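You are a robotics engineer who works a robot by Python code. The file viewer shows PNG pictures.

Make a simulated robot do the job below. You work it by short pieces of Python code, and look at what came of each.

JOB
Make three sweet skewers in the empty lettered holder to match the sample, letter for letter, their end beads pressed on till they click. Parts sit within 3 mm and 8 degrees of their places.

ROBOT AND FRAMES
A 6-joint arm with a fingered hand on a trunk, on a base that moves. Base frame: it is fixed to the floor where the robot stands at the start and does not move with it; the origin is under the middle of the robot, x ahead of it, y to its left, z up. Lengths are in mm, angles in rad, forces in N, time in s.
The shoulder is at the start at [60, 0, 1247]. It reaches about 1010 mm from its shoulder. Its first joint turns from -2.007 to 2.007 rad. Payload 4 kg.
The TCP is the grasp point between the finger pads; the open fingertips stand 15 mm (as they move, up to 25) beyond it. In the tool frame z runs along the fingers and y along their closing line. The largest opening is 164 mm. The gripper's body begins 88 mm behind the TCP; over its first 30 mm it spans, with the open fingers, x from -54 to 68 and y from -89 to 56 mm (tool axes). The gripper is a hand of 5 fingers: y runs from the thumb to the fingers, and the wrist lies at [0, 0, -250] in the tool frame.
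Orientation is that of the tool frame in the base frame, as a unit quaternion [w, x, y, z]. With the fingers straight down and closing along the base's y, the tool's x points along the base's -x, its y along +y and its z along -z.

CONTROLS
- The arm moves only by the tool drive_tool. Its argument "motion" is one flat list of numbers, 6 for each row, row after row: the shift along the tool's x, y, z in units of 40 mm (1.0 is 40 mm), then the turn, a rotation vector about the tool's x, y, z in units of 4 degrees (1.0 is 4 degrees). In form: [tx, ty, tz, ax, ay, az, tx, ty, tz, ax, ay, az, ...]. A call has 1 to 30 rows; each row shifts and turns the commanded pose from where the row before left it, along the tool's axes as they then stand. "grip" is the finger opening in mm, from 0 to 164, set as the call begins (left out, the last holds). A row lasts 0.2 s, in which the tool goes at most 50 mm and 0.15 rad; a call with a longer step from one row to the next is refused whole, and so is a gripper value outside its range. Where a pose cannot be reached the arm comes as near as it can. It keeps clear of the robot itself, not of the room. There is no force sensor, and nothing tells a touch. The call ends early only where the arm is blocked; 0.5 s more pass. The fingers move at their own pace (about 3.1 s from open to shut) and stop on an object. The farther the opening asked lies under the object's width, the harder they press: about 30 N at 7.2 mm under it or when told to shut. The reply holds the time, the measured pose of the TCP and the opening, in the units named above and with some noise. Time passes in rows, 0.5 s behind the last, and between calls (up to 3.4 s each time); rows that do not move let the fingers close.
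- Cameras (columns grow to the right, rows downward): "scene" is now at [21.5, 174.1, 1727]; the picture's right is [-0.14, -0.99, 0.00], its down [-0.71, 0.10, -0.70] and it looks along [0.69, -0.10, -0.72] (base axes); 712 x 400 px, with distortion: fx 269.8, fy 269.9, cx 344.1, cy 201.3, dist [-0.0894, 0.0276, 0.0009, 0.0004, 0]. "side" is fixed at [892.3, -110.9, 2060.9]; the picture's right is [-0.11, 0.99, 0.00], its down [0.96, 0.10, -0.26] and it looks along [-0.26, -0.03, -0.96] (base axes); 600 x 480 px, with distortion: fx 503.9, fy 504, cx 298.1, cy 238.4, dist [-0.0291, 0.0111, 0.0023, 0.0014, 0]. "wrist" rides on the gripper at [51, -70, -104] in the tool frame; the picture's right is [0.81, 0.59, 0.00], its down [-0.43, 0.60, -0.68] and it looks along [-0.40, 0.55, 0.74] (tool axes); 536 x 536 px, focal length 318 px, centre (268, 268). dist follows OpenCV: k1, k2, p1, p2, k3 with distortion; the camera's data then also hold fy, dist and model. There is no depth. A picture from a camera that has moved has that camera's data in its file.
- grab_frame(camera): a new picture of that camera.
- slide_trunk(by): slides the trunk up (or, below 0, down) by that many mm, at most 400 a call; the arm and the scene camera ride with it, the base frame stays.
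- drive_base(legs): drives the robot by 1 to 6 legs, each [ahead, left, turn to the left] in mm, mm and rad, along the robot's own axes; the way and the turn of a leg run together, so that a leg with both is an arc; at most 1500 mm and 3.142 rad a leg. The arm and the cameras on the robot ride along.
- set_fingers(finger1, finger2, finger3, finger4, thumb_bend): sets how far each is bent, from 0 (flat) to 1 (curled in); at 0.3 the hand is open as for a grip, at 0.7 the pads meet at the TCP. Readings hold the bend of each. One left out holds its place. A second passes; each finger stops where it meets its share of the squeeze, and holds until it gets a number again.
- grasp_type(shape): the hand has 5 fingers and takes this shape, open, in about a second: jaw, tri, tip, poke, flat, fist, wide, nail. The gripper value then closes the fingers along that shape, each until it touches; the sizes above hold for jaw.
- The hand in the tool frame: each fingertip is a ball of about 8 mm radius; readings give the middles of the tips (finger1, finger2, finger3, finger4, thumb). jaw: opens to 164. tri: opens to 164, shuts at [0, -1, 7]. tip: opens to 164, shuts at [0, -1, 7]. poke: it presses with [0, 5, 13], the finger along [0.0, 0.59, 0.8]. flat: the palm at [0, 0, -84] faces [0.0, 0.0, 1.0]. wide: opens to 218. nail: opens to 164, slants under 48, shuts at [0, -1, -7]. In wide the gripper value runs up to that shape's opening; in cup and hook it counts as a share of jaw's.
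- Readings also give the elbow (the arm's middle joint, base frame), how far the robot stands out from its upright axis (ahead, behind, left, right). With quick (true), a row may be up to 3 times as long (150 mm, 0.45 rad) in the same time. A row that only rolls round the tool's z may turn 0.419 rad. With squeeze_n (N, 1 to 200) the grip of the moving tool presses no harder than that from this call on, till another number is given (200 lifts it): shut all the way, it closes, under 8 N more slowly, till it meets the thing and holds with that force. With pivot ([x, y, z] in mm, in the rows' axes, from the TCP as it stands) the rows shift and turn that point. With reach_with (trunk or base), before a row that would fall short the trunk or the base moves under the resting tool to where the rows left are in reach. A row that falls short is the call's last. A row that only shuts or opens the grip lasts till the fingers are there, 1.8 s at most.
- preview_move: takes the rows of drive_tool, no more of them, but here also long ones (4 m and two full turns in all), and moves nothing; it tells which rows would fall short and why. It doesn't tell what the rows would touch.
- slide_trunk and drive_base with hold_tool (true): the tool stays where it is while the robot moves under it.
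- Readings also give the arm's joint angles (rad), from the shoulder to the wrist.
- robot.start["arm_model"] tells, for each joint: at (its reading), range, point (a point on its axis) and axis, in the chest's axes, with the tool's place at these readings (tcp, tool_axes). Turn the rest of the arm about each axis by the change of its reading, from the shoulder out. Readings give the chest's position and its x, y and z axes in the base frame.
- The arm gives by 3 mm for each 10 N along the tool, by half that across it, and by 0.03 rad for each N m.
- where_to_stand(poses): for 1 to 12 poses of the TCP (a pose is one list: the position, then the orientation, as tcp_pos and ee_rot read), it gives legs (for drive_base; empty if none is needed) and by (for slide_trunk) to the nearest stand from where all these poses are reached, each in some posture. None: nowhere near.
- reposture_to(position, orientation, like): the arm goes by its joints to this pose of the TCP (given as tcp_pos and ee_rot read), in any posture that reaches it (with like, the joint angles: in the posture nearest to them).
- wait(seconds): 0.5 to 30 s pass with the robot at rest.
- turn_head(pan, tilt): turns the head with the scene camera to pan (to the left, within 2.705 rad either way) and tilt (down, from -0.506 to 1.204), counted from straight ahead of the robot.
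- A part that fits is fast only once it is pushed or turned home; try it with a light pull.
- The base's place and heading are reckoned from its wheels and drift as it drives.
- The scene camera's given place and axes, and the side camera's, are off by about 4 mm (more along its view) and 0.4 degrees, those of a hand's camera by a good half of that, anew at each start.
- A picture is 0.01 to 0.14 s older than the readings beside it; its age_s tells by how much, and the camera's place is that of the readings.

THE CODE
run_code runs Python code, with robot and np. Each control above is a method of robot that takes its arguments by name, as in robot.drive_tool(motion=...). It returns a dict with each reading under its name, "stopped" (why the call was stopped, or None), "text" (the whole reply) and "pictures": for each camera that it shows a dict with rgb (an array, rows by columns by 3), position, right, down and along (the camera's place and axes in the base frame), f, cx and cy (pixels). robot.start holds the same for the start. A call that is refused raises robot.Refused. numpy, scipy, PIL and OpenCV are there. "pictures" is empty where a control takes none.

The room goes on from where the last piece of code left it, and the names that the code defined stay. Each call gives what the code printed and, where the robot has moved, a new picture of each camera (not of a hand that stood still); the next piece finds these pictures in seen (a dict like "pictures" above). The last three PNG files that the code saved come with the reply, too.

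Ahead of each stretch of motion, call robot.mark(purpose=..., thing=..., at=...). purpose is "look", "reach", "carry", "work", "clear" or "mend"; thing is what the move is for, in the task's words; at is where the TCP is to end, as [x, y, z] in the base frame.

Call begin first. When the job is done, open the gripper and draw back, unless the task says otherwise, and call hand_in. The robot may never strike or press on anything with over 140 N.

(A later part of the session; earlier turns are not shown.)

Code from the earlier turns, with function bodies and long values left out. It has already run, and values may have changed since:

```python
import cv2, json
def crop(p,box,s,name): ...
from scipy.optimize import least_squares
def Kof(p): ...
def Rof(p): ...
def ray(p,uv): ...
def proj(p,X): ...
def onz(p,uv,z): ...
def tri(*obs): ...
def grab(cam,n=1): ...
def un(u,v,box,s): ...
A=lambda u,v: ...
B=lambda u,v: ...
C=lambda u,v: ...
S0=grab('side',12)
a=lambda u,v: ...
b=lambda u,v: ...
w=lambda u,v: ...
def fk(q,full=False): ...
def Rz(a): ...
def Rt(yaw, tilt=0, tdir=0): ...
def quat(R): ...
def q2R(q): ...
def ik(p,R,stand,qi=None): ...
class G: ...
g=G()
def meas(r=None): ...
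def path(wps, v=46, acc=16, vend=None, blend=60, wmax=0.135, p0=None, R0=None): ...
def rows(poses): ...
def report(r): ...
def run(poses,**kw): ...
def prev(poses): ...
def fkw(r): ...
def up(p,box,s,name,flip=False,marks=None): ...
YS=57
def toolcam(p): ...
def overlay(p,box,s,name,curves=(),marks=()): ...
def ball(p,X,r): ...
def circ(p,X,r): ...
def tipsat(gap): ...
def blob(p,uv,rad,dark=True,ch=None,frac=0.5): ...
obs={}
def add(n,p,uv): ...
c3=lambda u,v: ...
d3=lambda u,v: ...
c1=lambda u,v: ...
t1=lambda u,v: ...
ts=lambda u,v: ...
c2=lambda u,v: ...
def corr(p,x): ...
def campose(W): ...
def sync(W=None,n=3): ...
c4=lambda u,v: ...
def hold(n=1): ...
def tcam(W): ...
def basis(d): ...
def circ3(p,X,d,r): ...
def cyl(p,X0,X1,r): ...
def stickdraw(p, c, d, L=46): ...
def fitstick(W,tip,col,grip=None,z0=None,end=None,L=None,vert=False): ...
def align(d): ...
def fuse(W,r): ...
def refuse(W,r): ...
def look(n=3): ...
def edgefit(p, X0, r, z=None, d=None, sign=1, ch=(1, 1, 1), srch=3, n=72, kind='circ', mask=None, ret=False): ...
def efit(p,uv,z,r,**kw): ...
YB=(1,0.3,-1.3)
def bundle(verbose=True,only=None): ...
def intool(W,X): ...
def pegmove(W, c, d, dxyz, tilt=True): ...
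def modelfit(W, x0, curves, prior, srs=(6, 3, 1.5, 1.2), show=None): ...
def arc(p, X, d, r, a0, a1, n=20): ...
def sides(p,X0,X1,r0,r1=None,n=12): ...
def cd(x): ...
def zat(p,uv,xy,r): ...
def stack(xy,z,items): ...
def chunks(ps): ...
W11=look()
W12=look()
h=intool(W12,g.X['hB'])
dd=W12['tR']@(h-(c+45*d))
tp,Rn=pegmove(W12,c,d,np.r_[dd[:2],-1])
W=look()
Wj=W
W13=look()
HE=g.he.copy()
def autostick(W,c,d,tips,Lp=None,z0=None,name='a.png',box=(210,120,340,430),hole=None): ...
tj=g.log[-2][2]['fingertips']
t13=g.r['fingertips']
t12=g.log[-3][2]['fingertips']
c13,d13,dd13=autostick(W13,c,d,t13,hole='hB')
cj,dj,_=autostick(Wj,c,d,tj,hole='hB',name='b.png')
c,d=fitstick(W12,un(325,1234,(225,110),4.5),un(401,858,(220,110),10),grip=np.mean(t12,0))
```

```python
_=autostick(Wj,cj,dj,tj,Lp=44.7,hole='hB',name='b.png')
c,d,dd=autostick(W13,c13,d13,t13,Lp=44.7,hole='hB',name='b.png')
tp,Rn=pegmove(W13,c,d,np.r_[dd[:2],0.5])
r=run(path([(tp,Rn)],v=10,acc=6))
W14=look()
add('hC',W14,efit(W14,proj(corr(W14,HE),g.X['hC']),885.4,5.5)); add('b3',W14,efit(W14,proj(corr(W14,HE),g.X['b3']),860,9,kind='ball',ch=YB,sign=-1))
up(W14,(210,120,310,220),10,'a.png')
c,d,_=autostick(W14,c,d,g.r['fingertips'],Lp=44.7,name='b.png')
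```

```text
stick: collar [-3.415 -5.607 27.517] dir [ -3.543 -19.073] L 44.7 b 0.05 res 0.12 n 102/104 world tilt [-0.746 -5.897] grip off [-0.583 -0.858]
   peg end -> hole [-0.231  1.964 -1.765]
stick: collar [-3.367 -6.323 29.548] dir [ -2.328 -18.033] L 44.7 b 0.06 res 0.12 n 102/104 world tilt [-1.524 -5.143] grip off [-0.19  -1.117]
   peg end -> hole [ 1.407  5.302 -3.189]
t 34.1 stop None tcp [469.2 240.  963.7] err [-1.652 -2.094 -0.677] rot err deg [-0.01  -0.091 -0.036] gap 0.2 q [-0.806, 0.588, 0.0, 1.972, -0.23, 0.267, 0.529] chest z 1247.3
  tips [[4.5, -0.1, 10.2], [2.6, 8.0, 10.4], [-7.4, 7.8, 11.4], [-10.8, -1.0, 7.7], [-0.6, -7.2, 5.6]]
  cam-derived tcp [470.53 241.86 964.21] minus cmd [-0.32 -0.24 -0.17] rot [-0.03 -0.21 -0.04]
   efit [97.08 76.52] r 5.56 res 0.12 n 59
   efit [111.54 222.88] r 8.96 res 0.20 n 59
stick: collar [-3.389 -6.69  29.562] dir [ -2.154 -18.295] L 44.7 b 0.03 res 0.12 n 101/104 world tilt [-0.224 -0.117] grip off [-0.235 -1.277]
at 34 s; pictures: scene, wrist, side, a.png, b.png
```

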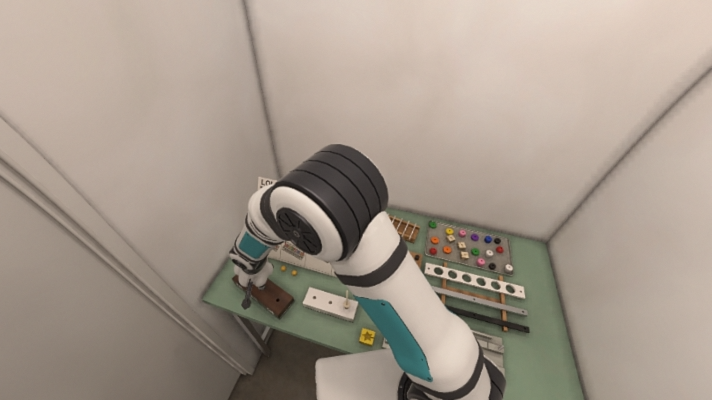

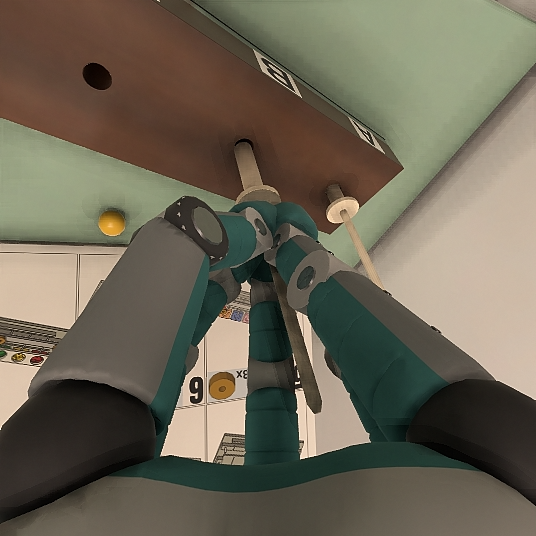

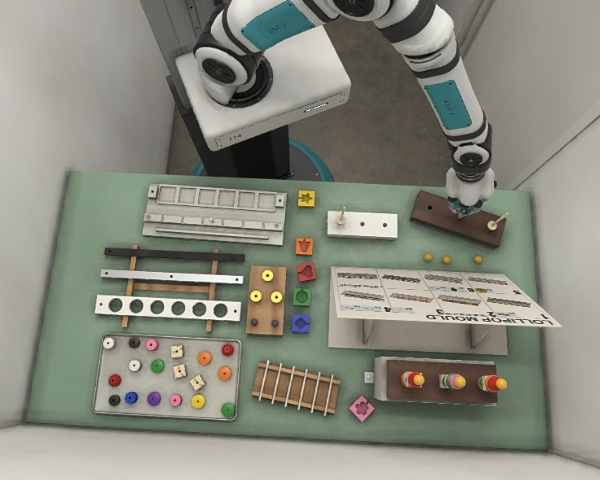

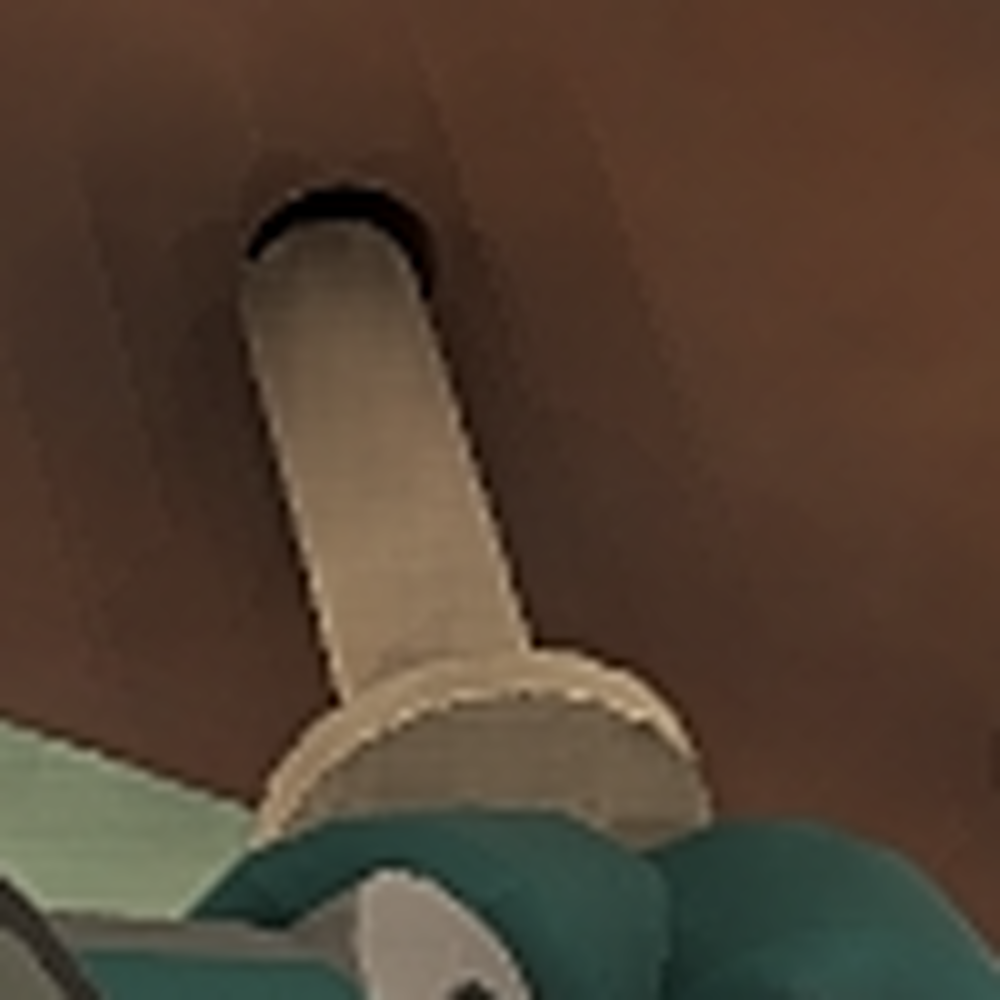

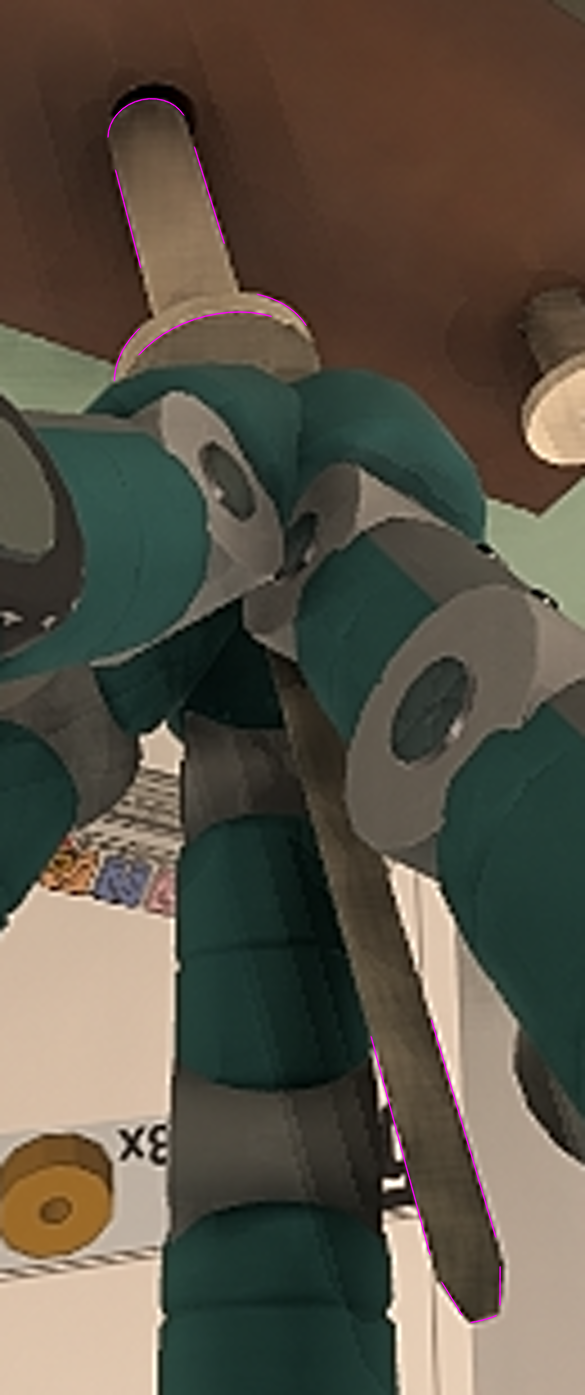

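```python
def holefit(W,name,mask,srch=2):
    # known radius: fit only the centre on the visible arc
    p=corr(W,HE); X0=g.X[name]; im=cv2.GaussianBlur(W['rgb'][...,0].astype(np.float32),(0,0),0.6)
    cu=circ(p,X0,5.5)[:-1]; c0=proj(p,X0); nr=cu-c0; nr/=np.linalg.norm(nr,axis=1)[:,None]; x=np.zeros(2)
    for sr in (3,2,1.5):
        q=cu+x; t=np.arange(-sr,sr+.01,.1)
        smp=lambda o:cv2.remap(im,(q[:,0,None]+nr[:,0,None]*(t+o)).astype(np.float32),(q[:,1,None]+nr[:,1,None]*(t+o)).astype(np.float32),cv2.INTER_CUBIC)
        gr=smp(.6)-smp(-.6); k=gr.argmax(1); e=q+nr*t[k][:,None]; ok=mask(e)&(k>0)&(k<len(t)-1)
        x=least_squares(lambda x:((cu+x-e)*nr).sum(1)[ok],x,loss='cauchy',f_scale=.25).x
    print('   hole',c0+x,ok.sum()); return c0+x
add('hB',W14,holefit(W14,'hB',lambda e:(e[:,1]<143.5)|((e[:,0]>251)&(e[:,1]<149))))
bundle(only=['hB']); HE=g.he.copy()
c,d,dd=autostick(W14,c,d,g.r['fingertips'],Lp=44.7,hole='hB',name='b.png')
assert np.linalg.norm(dd[:2])<2
tp=g.cp+np.r_[dd[:2],0]
r=run([(tp,g.cR),(tp,g.cR)]+[(tp+[0,0,z],g.cR) for z in (-2.5,-5,-7.5)])
W=look(); up(W,(210,120,310,220),10,'a.png')
```

```text
hole [243.468 146.89 ] 28
hand-eye [-1.572 -0.182  1.527] [ 0.057 -0.08   0.091] side [ 5.204 -5.775  1.872] [0.219 0.047 0.07 ]
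hB [473.9 244.4 885.2] [0.8 0.5 0.9] [[0.0, -0.2], [0.2, -0.1], [-0.1, 0.0], [0.1, 0.0], [0.0, 0.1], [-0.1, 0.0], [-0.2, 0.0], [0.1, 0.2], [0.2, -0.1], [0.2, -0.1], [-0.1, -0.0]]
stick: collar [-3.472 -6.586 29.837] dir [ -2.165 -18.278] L 44.7 b 0.03 res 0.15 n 100/104 world tilt [-0.205 -0.108] grip off [-0.303 -1.087]
   peg end -> hole [ 0.426  1.356 -3.494]
t 35.4 stop None tcp [470.8 242.4 955.6] err [-0.477 -1.049 -1.277] rot err deg [-0.118 -0.059 -0.038] gap 0.2 q [-0.805, 0.607, 0.0, 1.963, -0.239, 0.258, 0.538] chest z 1247.3
  tips [[4.5, -0.1, 10.2], [2.6, 8.0, 10.4], [-7.4, 7.8, 11.4], [-10.8, -1.0, 7.7], [-0.6, -7.2, 5.6]]
  cam-derived tcp [469.29 244.12 956.4 ] minus cmd [-1.98  0.68 -0.48] rot [-0.13 -0.14 -0.11]
at 35 s; pictures: scene, wrist, side, b.png, a.png
```

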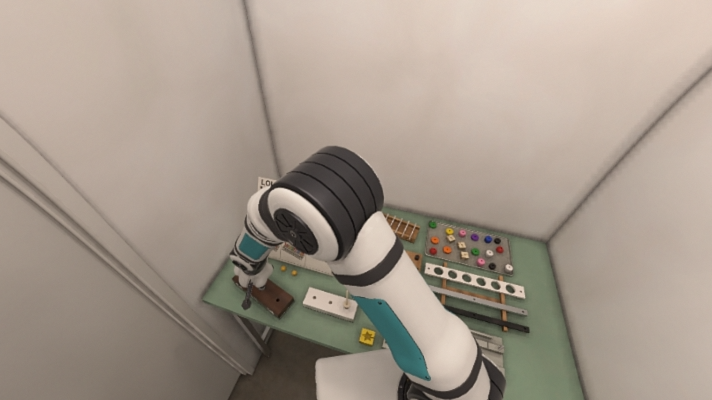

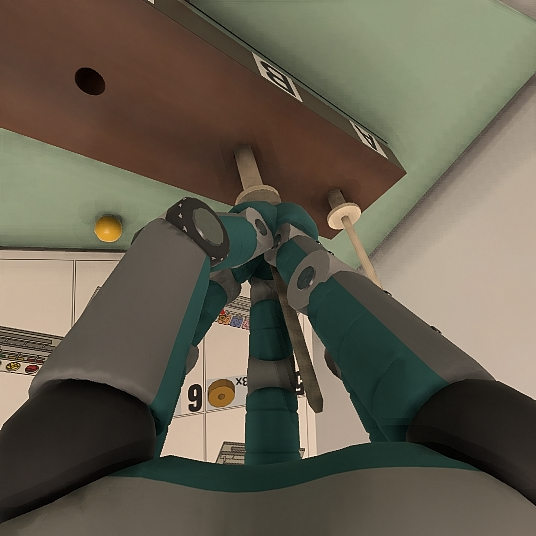

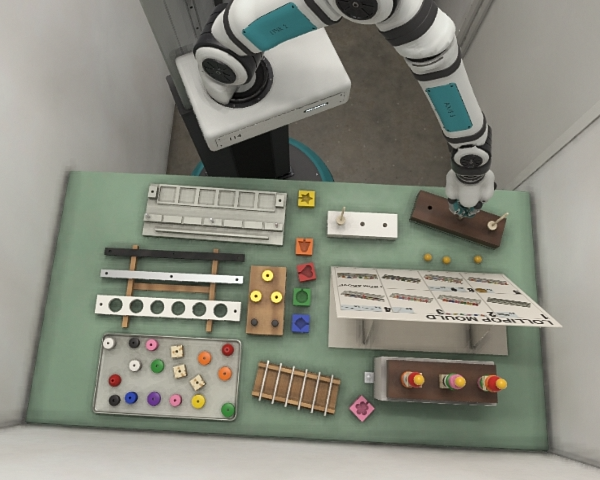

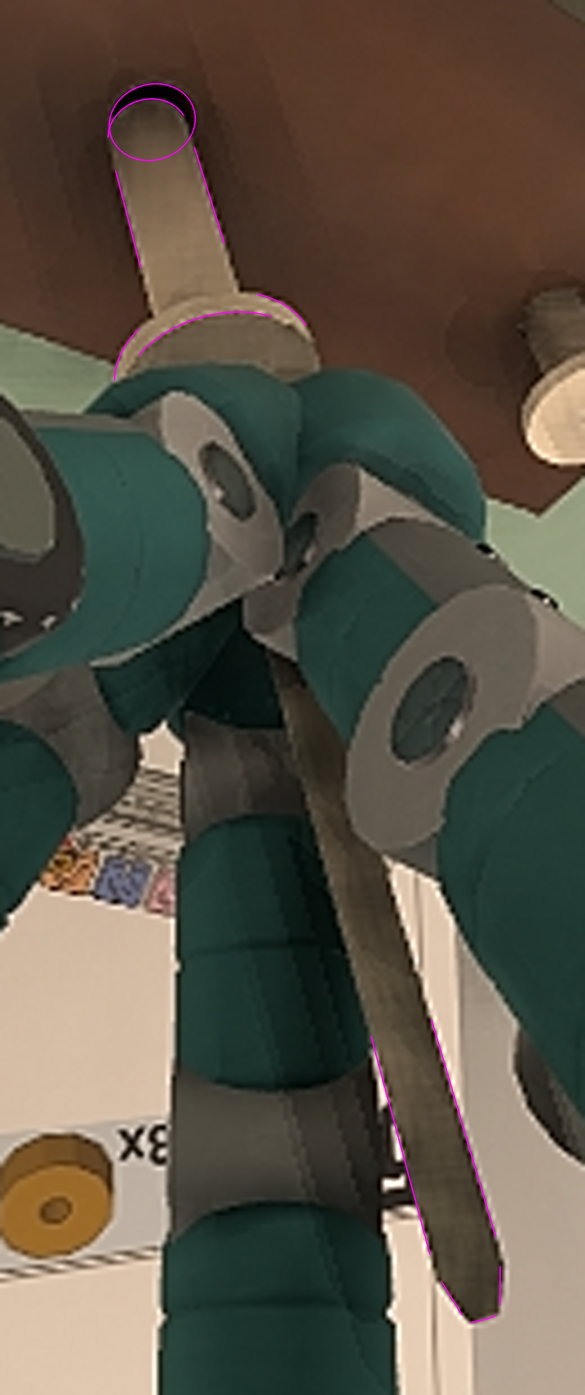

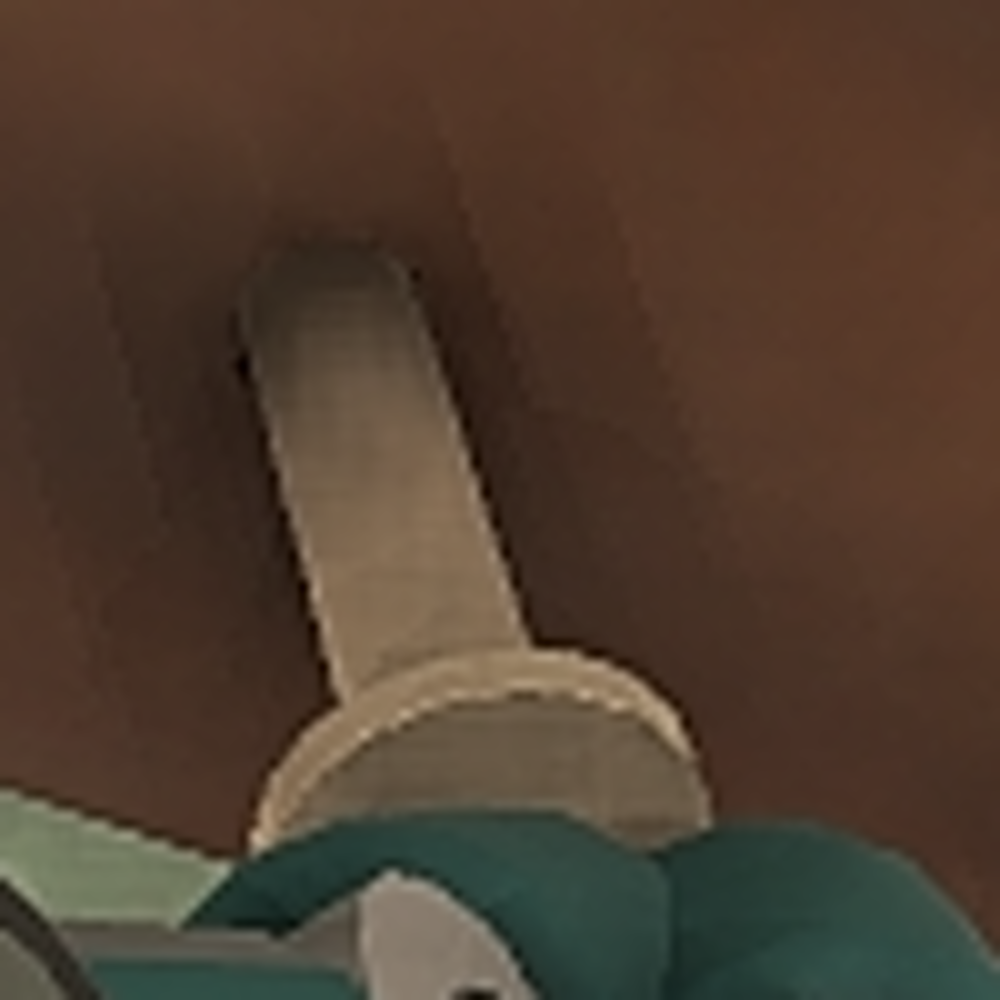

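```python
robot.mark(purpose='carry',thing='stick for B',at=(g.cp+[0,0,-18]).tolist())
r=run(path([(g.cp+[0,0,-17.5],None)],v=10,acc=8))
assert meas()[0][2]-g.cp[2]<3.5
s3=(g.X['c3']*0.6+g.X['t3']*0.4)[:2]; print(s3,g.X['c3'],g.X['t3'])
robot.mark(purpose='clear',thing='stick in B',at=[float(g.cp[0]),float(g.cp[1]),1036])
r=run(hold(1)+path([(np.r_[g.cp[:2],1034],g.cR)],v=40,acc=16,vend=30),grip=26)
W15=look()
robot.mark(purpose='reach',thing='stick for C',at=[float(s3[0]),float(s3[1]),936])
r=run(path([(np.r_[s3,1036],Rt(YS),25),(np.r_[s3,936],Rt(YS))],v=44,acc=14),grip=22)
W16=look(); S4=grab('side',6)
overlay(W16,(170,100,370,420),4,'a.png',[],[proj(tcam(W16),[0,0,z]) for z in (-62,7,32)])
up(S4,(400,170,530,270),8,'b.png'); up(W15,(100,50,450,300),4,'c.png')
```

```text
t 36.4 stop None tcp [471.6 243.9 936.1] err [ 0.323  0.451 -3.277] rot err deg [-0.118 -0.059 -0.038] gap 0.2 q [-0.805, 0.649, 0.0, 1.957, -0.272, 0.225, 0.572] chest z 1247.3
  tips [[5.6, 0.4, 9.5], [2.0, 7.9, 11.0], [-6.4, 7.2, 12.7], [-10.8, -1.0, 7.7], [-0.6, -7.2, 5.6]]
[517.929 -44.891] [517.858 -44.965 903.694] [518.036 -44.781 997.295]
t 39.1 stop None tcp [ 471.4  243.  1033.1] err [ 0.123 -0.449 -0.9  ] rot err deg [-0.118 -0.059 -0.038] gap 26.7 q [-0.805, 0.443, 0.0, 1.976, -0.152, 0.408, 0.445] chest z 1247.2
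  tips [[19.7, -5.7, 6.0], [12.2, 17.2, 7.4], [-11.5, 16.9, 5.4], [-20.3, -5.8, 6.2], [0.3, -20.8, 5.9]]
  cam-derived tcp [ 469.06  242.89 1033.78] minus cmd [-2.21 -0.56 -0.22] rot [-0.15 -0.21  0.02]
t 41.9 stop None tcp [518.8 -44.4 934.3] err [ 0.871  0.491 -1.7  ] rot err deg [ 0.045 -0.252 -0.102] gap 21.6 q [-0.377, 0.384, 0.0, 2.456, -0.002, 0.297, -0.115] chest z 1246.0
  tips [[18.2, -5.8, 7.1], [11.7, 15.3, 6.1], [-11.0, 15.5, 6.1], [-18.4, -7.0, 7.2], [-0.1, -18.4, 7.3]]
  cam-derived tcp [516.34 -44.37 935.04] minus cmd [-1.59  0.53 -0.96] rot [ 0.12 -0.19 -0.  ]
at 42 s; pictures: scene, wrist, side, a.png, b.png, c.png
```

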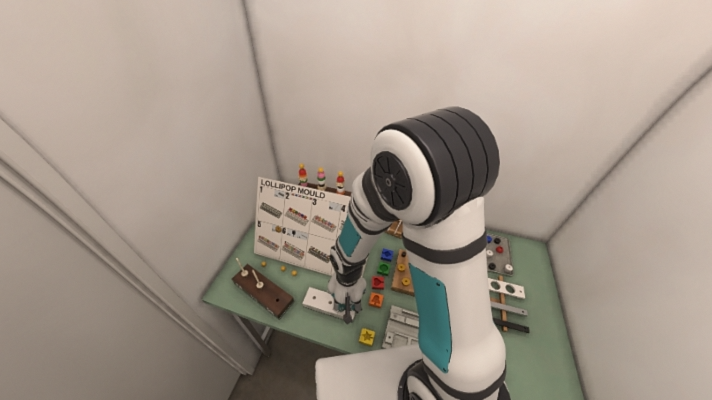

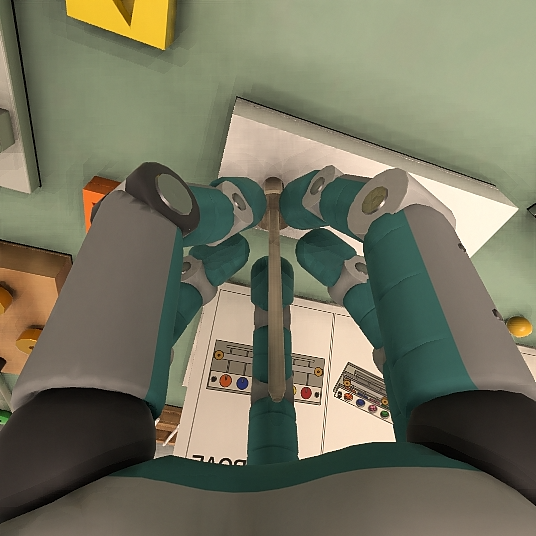

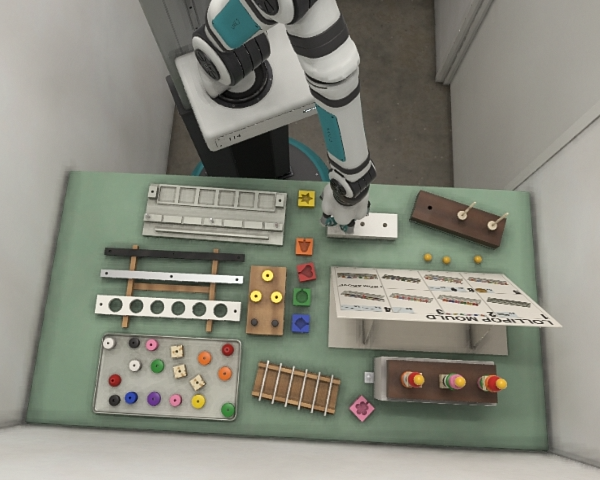

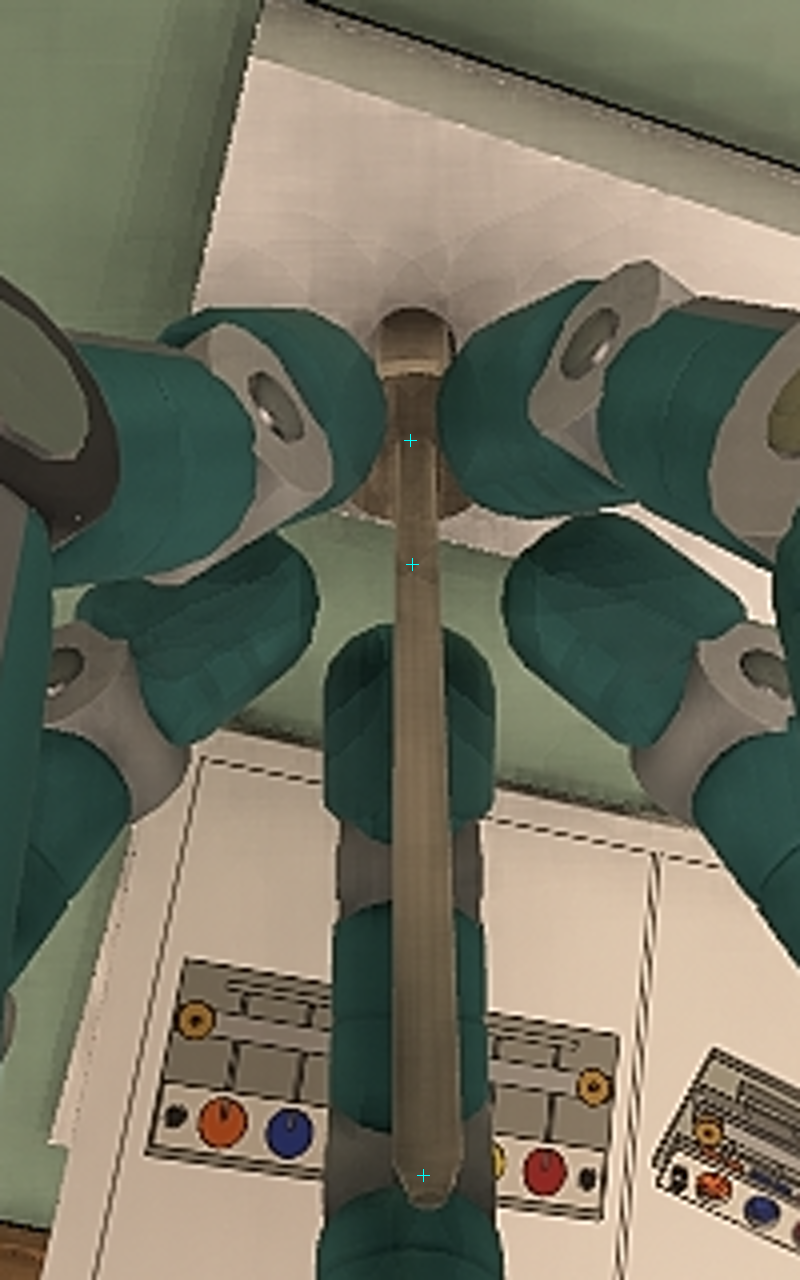

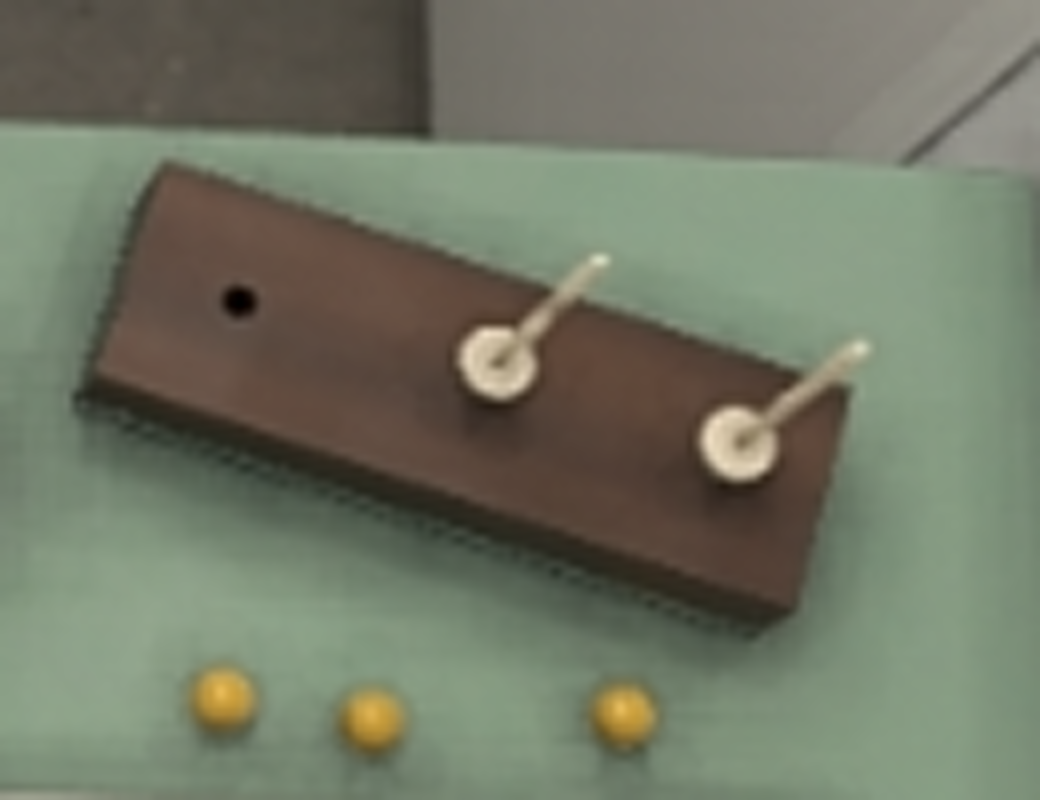

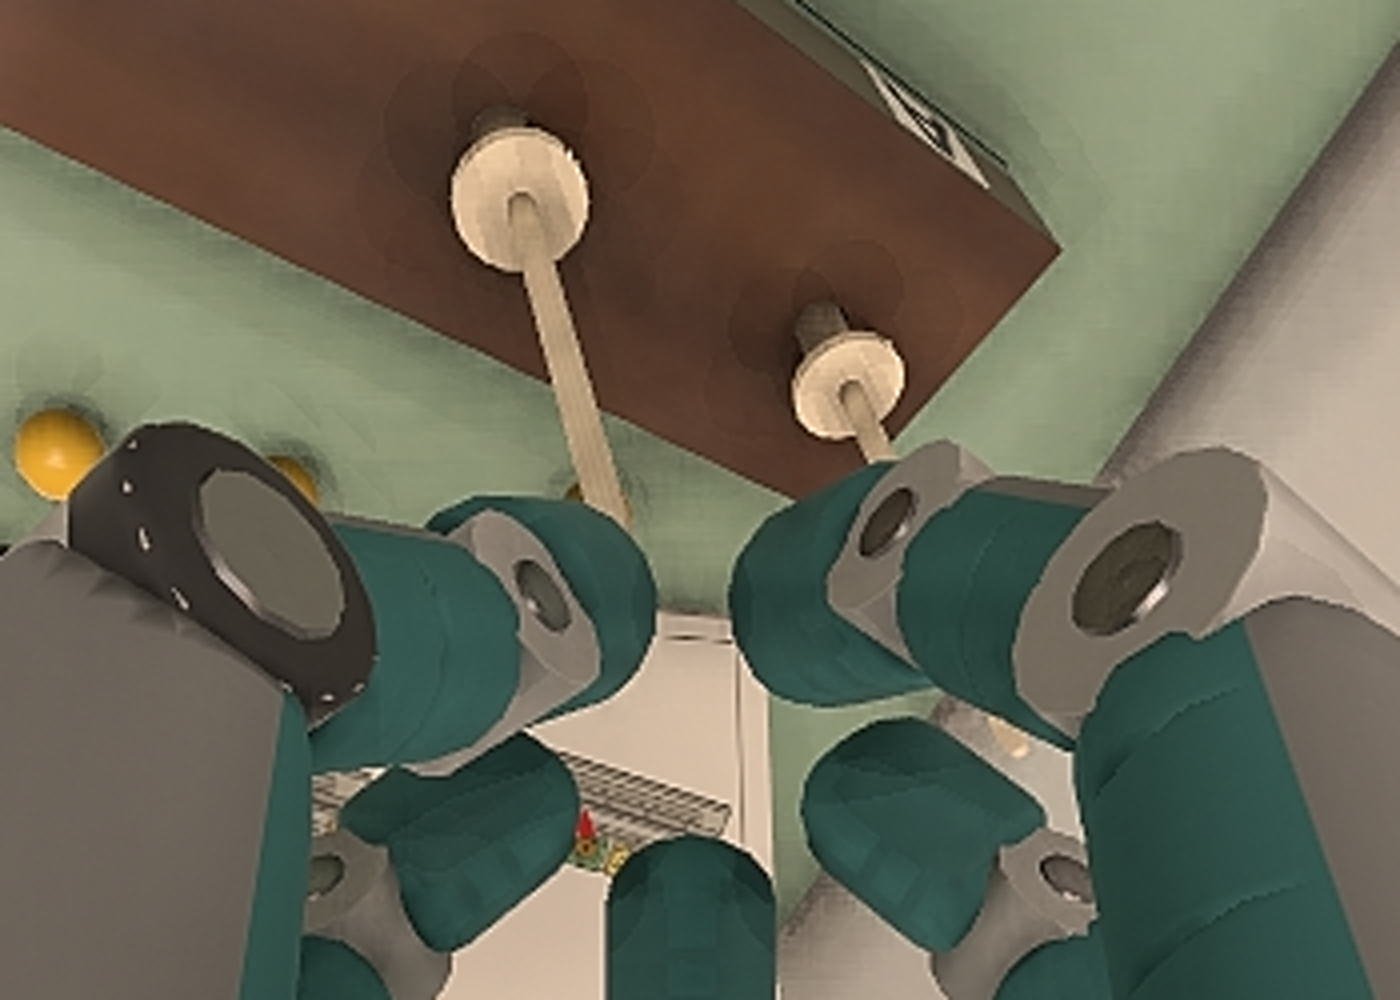

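```python
r=run(hold(1),grip=2,squeeze_n=10)
W=look(); up(W,(200,140,350,420),4,'b.png')
hC=g.X['hC']; z0=g.p[2]-903.7; print('z0',z0)
robot.mark(purpose='carry',thing='stick for C',at=[float(hC[0]),float(hC[1]),940])
r=run(path([(g.cp+[0,0,54],None,12),(np.r_[hC[:2],988],None,12),(np.r_[hC[:2]+[0.5,0],885.2+45+10+z0],None)],v=40,acc=11))
W17=look(); up(W17,(210,110,340,430),4.5,'a.png')
```

```text
t 43.2 stop None tcp [518.8 -44.4 934.7] err [ 0.871  0.491 -1.3  ] rot err deg [ 0.045 -0.252 -0.102] gap 0.0 q [-0.377, 0.382, 0.0, 2.457, -0.002, 0.297, -0.115] chest z 1246.0
  tips [[7.9, -2.3, 10.8], [4.8, 6.9, 9.0], [-3.9, 6.9, 8.5], [-7.6, -2.4, 11.0], [-0.1, -7.3, 7.7]]
  cam-derived tcp [516.32 -44.3  935.42] minus cmd [-1.61  0.59 -0.58] rot [ 0.17 -0.23 -0.02]
z0 31.358866683166866
t 45.9 stop None tcp [457.  171.6 971.2] err [ 0.206  0.208 -0.359] rot err deg [ 0.045 -0.252 -0.102] gap 0.0 q [-0.766, 0.555, 0.0, 1.958, -0.003, 0.625, 0.274] chest z 1245.1
  tips [[6.9, -1.1, 10.4], [3.7, 7.6, 10.0], [-4.3, 7.7, 8.7], [-6.2, -0.8, 10.4], [0.3, -7.1, 6.8]]
  cam-derived tcp [454.41 172.2  970.56] minus cmd [-2.39  0.81 -1.  ] rot [ 0.16 -0.26 -0.07]
at 46 s; pictures: scene, wrist, side, b.png, a.png
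```

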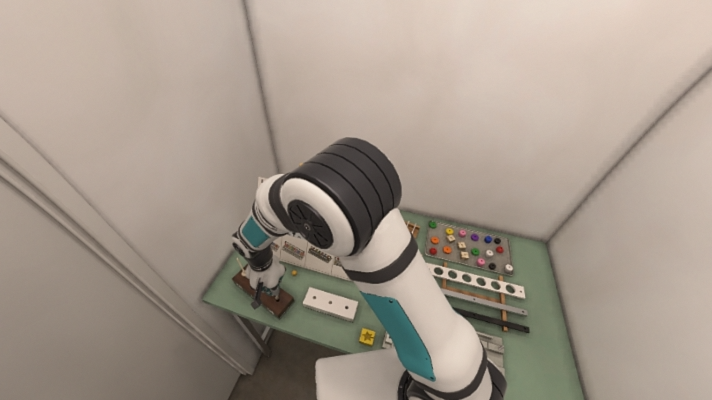

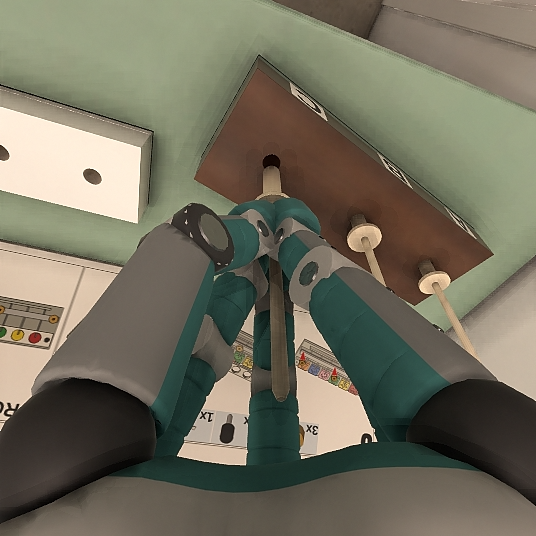

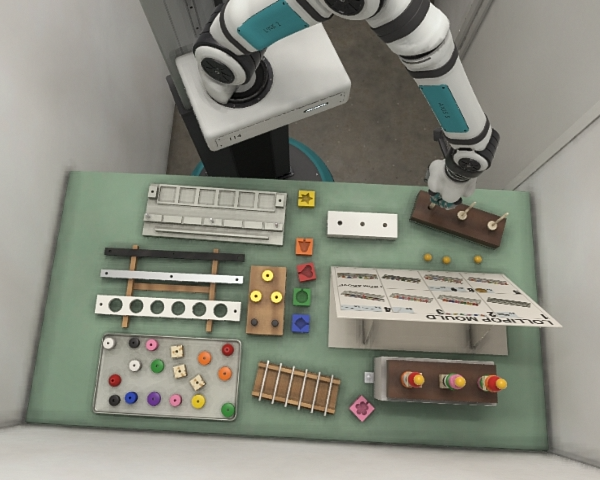

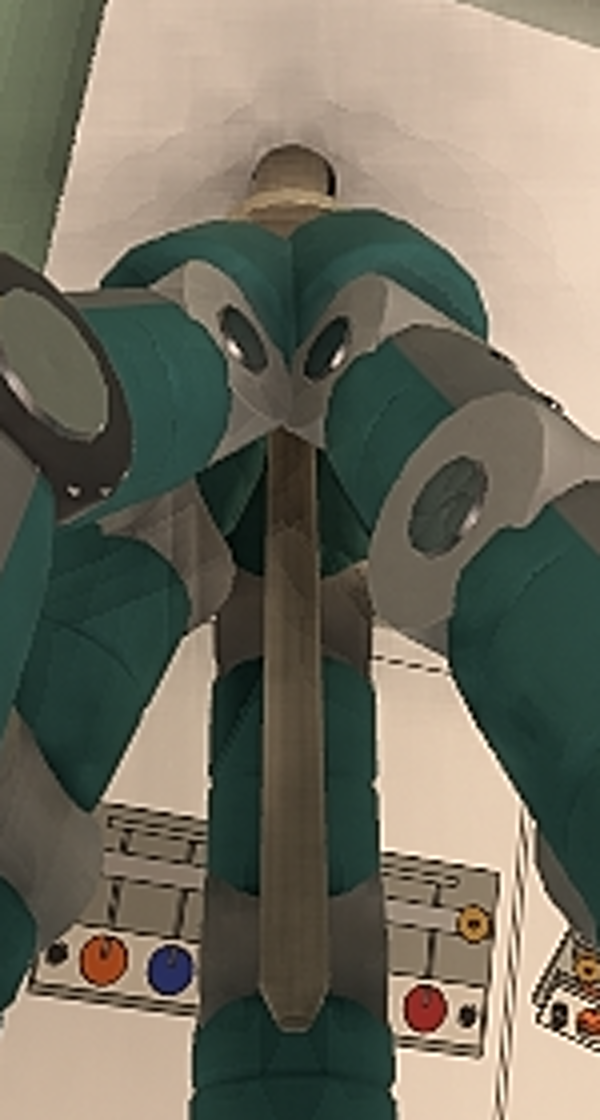

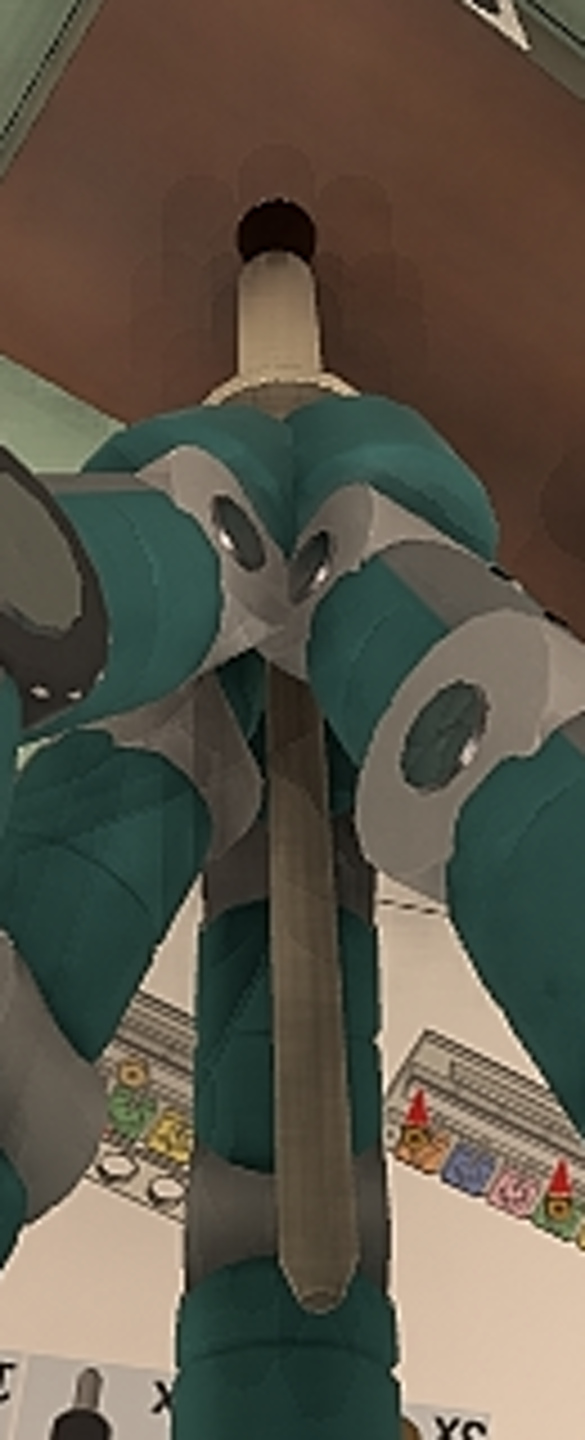

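```python
def autostick(W,c,d,tips,Lp=44.7,z0=None,name='a.png',box=(210,120,340,430),hole=None):
    p=tcam(W); grip=np.mean(tips,0)
    def curves(x):
        c,d=cd(x); b=x[6]; L=x[5]
        return [arc(p,c+3*d,d,11+b,30,48,6),arc(p,c+3*d,d,11+b,-48,-30,6),arc(p,c,d,11,-35,35,14),arc(p,c+L*d,d,5+b,-75,75,16)]+sides(p,c-72*d,c-89*d,2.5+b/2,n=10)+sides(p,c-91*d,c-93.5*d,2.2+b/2,1.4+b/2,n=4)+[arc(p,c-94*d,d,1.25+b/2,130,230,6)]+sides(p,c+22*d,c+40*d,5+b,n=10)
    def prior(x):
        c,d=cd(x); gp=c+d*(grip[2]-c[2])/d[2]
        return np.r_[(gp[:2]-grip[:2])/0.25,0 if z0 is None else (c[2]-z0)/0.2,0 if Lp is None else (x[5]-Lp)/0.05,x[6]/0.2]
    x,res,n,N=modelfit(W,np.r_[c,d[:2]/d[2],Lp or 45,0],curves,prior,srs=(3,2,1.5,1.2)); c,d=cd(x)
    print('stick: collar',c,'dir',np.degrees(d[:2]),'L %.1f b %.2f res %.2f n %d/%d'%(x[5],x[6],res,n,N),'world tilt',np.degrees(W['tR']@d)[:2],'grip off',(c+d*(grip[2]-c[2])/d[2]-grip)[:2])
    dd=None;cv=curves(x)
    if hole is not None:
        h=intool(W,g.X[hole]); dd=W['tR']@(h-(c+x[5]*d)); print('   peg end -> hole',dd); cv.append(circ3(p,h,W['tR'][2],5.5))
    overlay(W,box,4.5,name,cv); return c,d,dd
def collarfit(W,X0):
    p=corr(W,HE); X0=np.array(X0,float); dn=np.array([0,0,-1.])
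    uv0=proj(p,X0); o,v=ray(p,uv0); e1,e2=basis(v)
    def curves(x):
        X=X0+x[0]*e1+x[1]*e2
        return [arc(p,X+3*dn,dn,11+x[2],-75,75,20),arc(p,X,dn,11+x[2],95,150,10),arc(p,X,dn,11+x[2],-150,-95,10)]
    x,res,n,N=modelfit(W,[0,0,0],curves,lambda x:[x[2]/0.3],srs=(3,2,1.2)); uv=proj(p,X0+x[0]*e1+x[1]*e2); print('   collar',uv,x.round(2),round(res,2),n,N); return uv
add('hC',W17,holefit(W17,'hC',lambda e:e[:,1]<165))
cA0=np.r_[g.X['hA'][:2],907.5]; cB0=np.r_[g.X['hB'][:2],907.5]
for W in (W11,W12,W13,W14,W15,W17): add('cA',W,collarfit(W,cA0))
for W in (W15,W17): add('cB',W,collarfit(W,cB0))
add('cB',S0,un(498,362,(400,170),8))
bundle(only=['hA','hB','hC','cA','cB']); HE=g.he.copy()
c,d=fitstick(W17,un(318,1301,(210,110),4.5),np.array([272.8,210.5]),grip=np.mean(g.r['fingertips'],0))
c,d,dd=autostick(W17,c,d,g.r['fingertips'],hole='hC')
```

```text
hole [270.968 162.688] 35
   collar [358.601 228.113] [-0.34 -0.17 -0.08] 0.11 39 40
   collar [345.551 209.321] [-0.17  0.95 -0.11] 0.08 37 40
   collar [349.428 221.035] [-0.07  1.24 -0.09] 0.08 40 40
   collar [342.627 211.545] [-0.07  1.13 -0.06] 0.08 40 40
   collar [312.034 147.264] [-0.84  0.41 -0.07] 0.13 40 40
   collar [434.366 283.817] [-0.4   0.45 -0.09] 0.11 40 40
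   collar [229.918 101.311] [-0.52 -0.23 -0.1 ] 0.09 40 40
   collar [364.153 238.971] [-0.34  0.04 -0.07] 0.08 38 40
hand-eye [-1.556 -0.246  1.462] [ 0.079 -0.074  0.107] side [ 4.656 -5.511  1.536] [0.203 0.022 0.086]
hA [491.5 317.5 885.2] [0.9 0.5 1. ] [[0.0, -0.1], [-0.1, -0.1], [-0.0, 0.0], [0.0, -0.0]]
hB [473.8 244.4 885.3] [0.8 0.4 0.8] [[-0.0, -0.1], [0.2, -0.1], [-0.1, 0.0], [0.1, 0.0], [0.0, 0.1], [-0.1, 0.0], [-0.3, 0.1], [-0.0, 0.1], [0.3, -0.2], [0.2, -0.1], [-0.1, 0.0]]
hC [456.2 171.4 885. ] [0.8 0.5 0.8] [[0.0, 0.0], [-0.1, -0.1], [0.0, -0.2], [-0.0, 0.0], [0.0, 0.2], [0.1, -0.0], [-0.1, -0.1], [-0.0, 0.0], [-0.0, 0.1], [0.1, -0.0], [-0.0, -0.0]]
cA [491.8 317.7 906.4] [0.9 0.6 0.9] [[0.1, -0.1], [0.1, -0.1], [0.1, 0.0], [-0.2, 0.1], [-0.0, -0.1], [-0.1, 0.1], [0.0, -0.0]]
cB [474.5 244.9 906. ] [0.9 0.6 1.1] [[0.0, -0.1], [-0.1, 0.1], [0.1, 0.0]]
collar [ 0.041  0.412 31.908] dir deg [ 0.439 -1.79 ] at grip [-0.135  1.128  9.   ] res [ 0.  -0.   0.  -0.  -0.2 -0.1]
stick: collar [-0.676  1.306 30.542] dir [-0.942  0.063] L 44.7 b 0.08 res 0.11 n 94/96 world tilt [ 1.081 -0.361] grip off [-0.407  0.022]
   peg end -> hole [ -1.818  -0.64  -10.561]
at 46 s; pictures: a.png
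```

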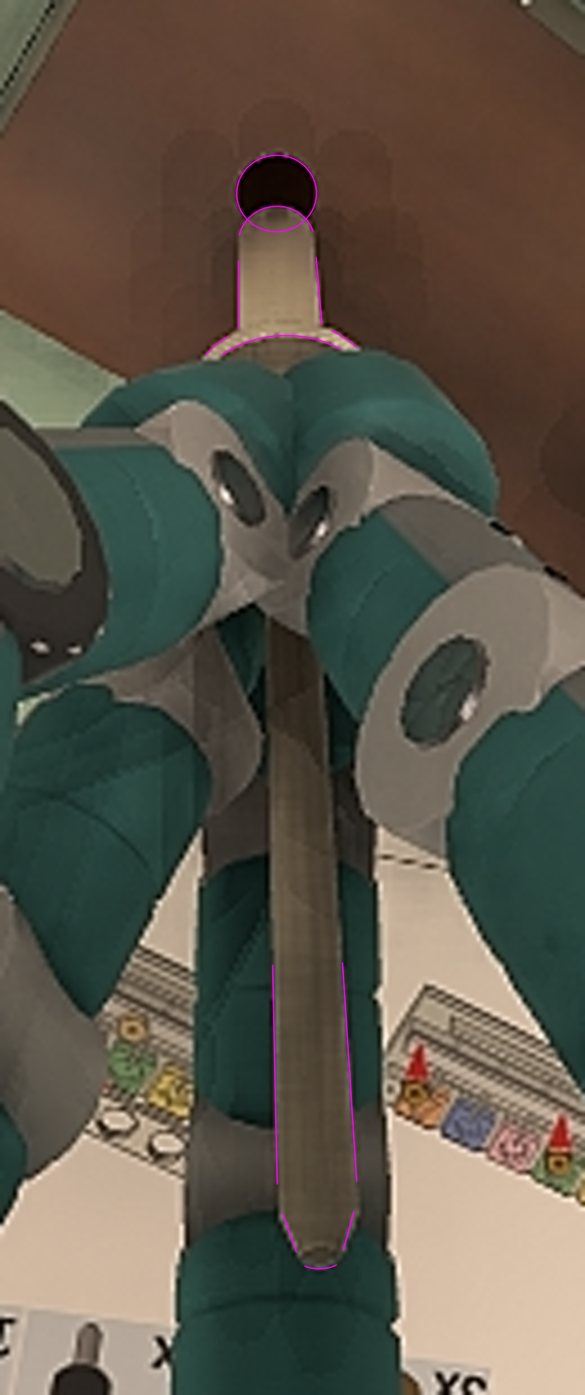

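```python
r=run(path([(g.cp+np.r_[dd[:2],dd[2]+3.5],None)],v=6,acc=5))
W18=look()
add('hC',W18,holefit(W18,'hC',lambda e:e[:,1]<164.5)); add('cA',W18,collarfit(W18,g.X['cA'])); add('cB',W18,collarfit(W18,g.X['cB']))
bundle(only=['hC']); HE=g.he.copy()
c,d,dd=autostick(W18,c,d,g.r['fingertips'],hole='hC',box=(240,145,300,205)); up(W18,(240,145,300,205),12,'a.png')
if np.linalg.norm(dd[:2])<1.6:
    tp=g.cp+np.r_[dd[:2],0]
    r=run([(tp,g.cR)]+[(tp+[0,0,z],g.cR) for z in (-1.5,-4.5,-7.5)])
    W=look(); up(W,(240,145,300,205),12,'b.png')
```

```text
t 46.7 stop None tcp [454.9 170.  962.9] err [-0.076 -0.751 -1.598] rot err deg [ 0.045 -0.252 -0.102] gap 0.0 q [-0.768, 0.569, 0.0, 1.96, -0.003, 0.607, 0.278] chest z 1245.1
  tips [[8.1, -0.3, 10.8], [4.3, 7.2, 9.9], [-4.3, 7.7, 8.7], [-6.6, -0.5, 9.7], [0.3, -7.1, 6.8]]
  cam-derived tcp [453.87 171.07 964.66] minus cmd [-1.1   0.32  0.16] rot [ 0.08 -0.22 -0.14]
   hole [272.198 170.933] 13
   collar [438.042 292.764] [ 0.26 -0.29 -0.06] 0.11 38 40
   collar [367.346 247.919] [-0.17 -0.34 -0.14] 0.22 39 40
hand-eye [-1.544 -0.283  1.552] [ 0.087 -0.07   0.108] side [ 4.711 -5.441  1.585] [0.202 0.023 0.08 ]
hC [456.3 171.5 885. ] [0.8 0.4 0.8] [[0.0, 0.0], [-0.1, -0.1], [0.0, -0.2], [-0.0, 0.0], [0.0, 0.2], [0.1, -0.0], [-0.1, -0.1], [-0.0, 0.0], [-0.0, 0.1], [0.1, -0.0], [-0.0, 0.0], [0.0, -0.0]]
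stick: collar [-0.022 -0.152 26.962] dir [-1.452  1.17 ] L 44.7 b -0.12 res 0.18 n 65/96 world tilt [2.093 0.25 ] grip off [ 0.069 -1.915]
   peg end -> hole [ 0.351  1.11  -7.059]
t 47.8 stop None tcp [455.6 172.8 962.3] err [0.273 0.939 5.302] rot err deg [ 0.264 -0.317 -0.102] gap 0.0 q [-0.77, 0.579, 0.0, 1.953, -0.003, 0.6, 0.279] chest z 1247.6
  tips [[6.6, -0.8, 9.8], [3.9, 8.0, 9.9], [-4.3, 7.7, 8.7], [-6.6, -0.5, 9.7], [0.3, -7.1, 6.8]]
  cam-derived tcp [454.79 172.42 961.52] minus cmd [-0.53  0.56  4.53] rot [ 0.34 -0.31 -0.08]
at 48 s; pictures: scene, wrist, side, a.png, b.png
```

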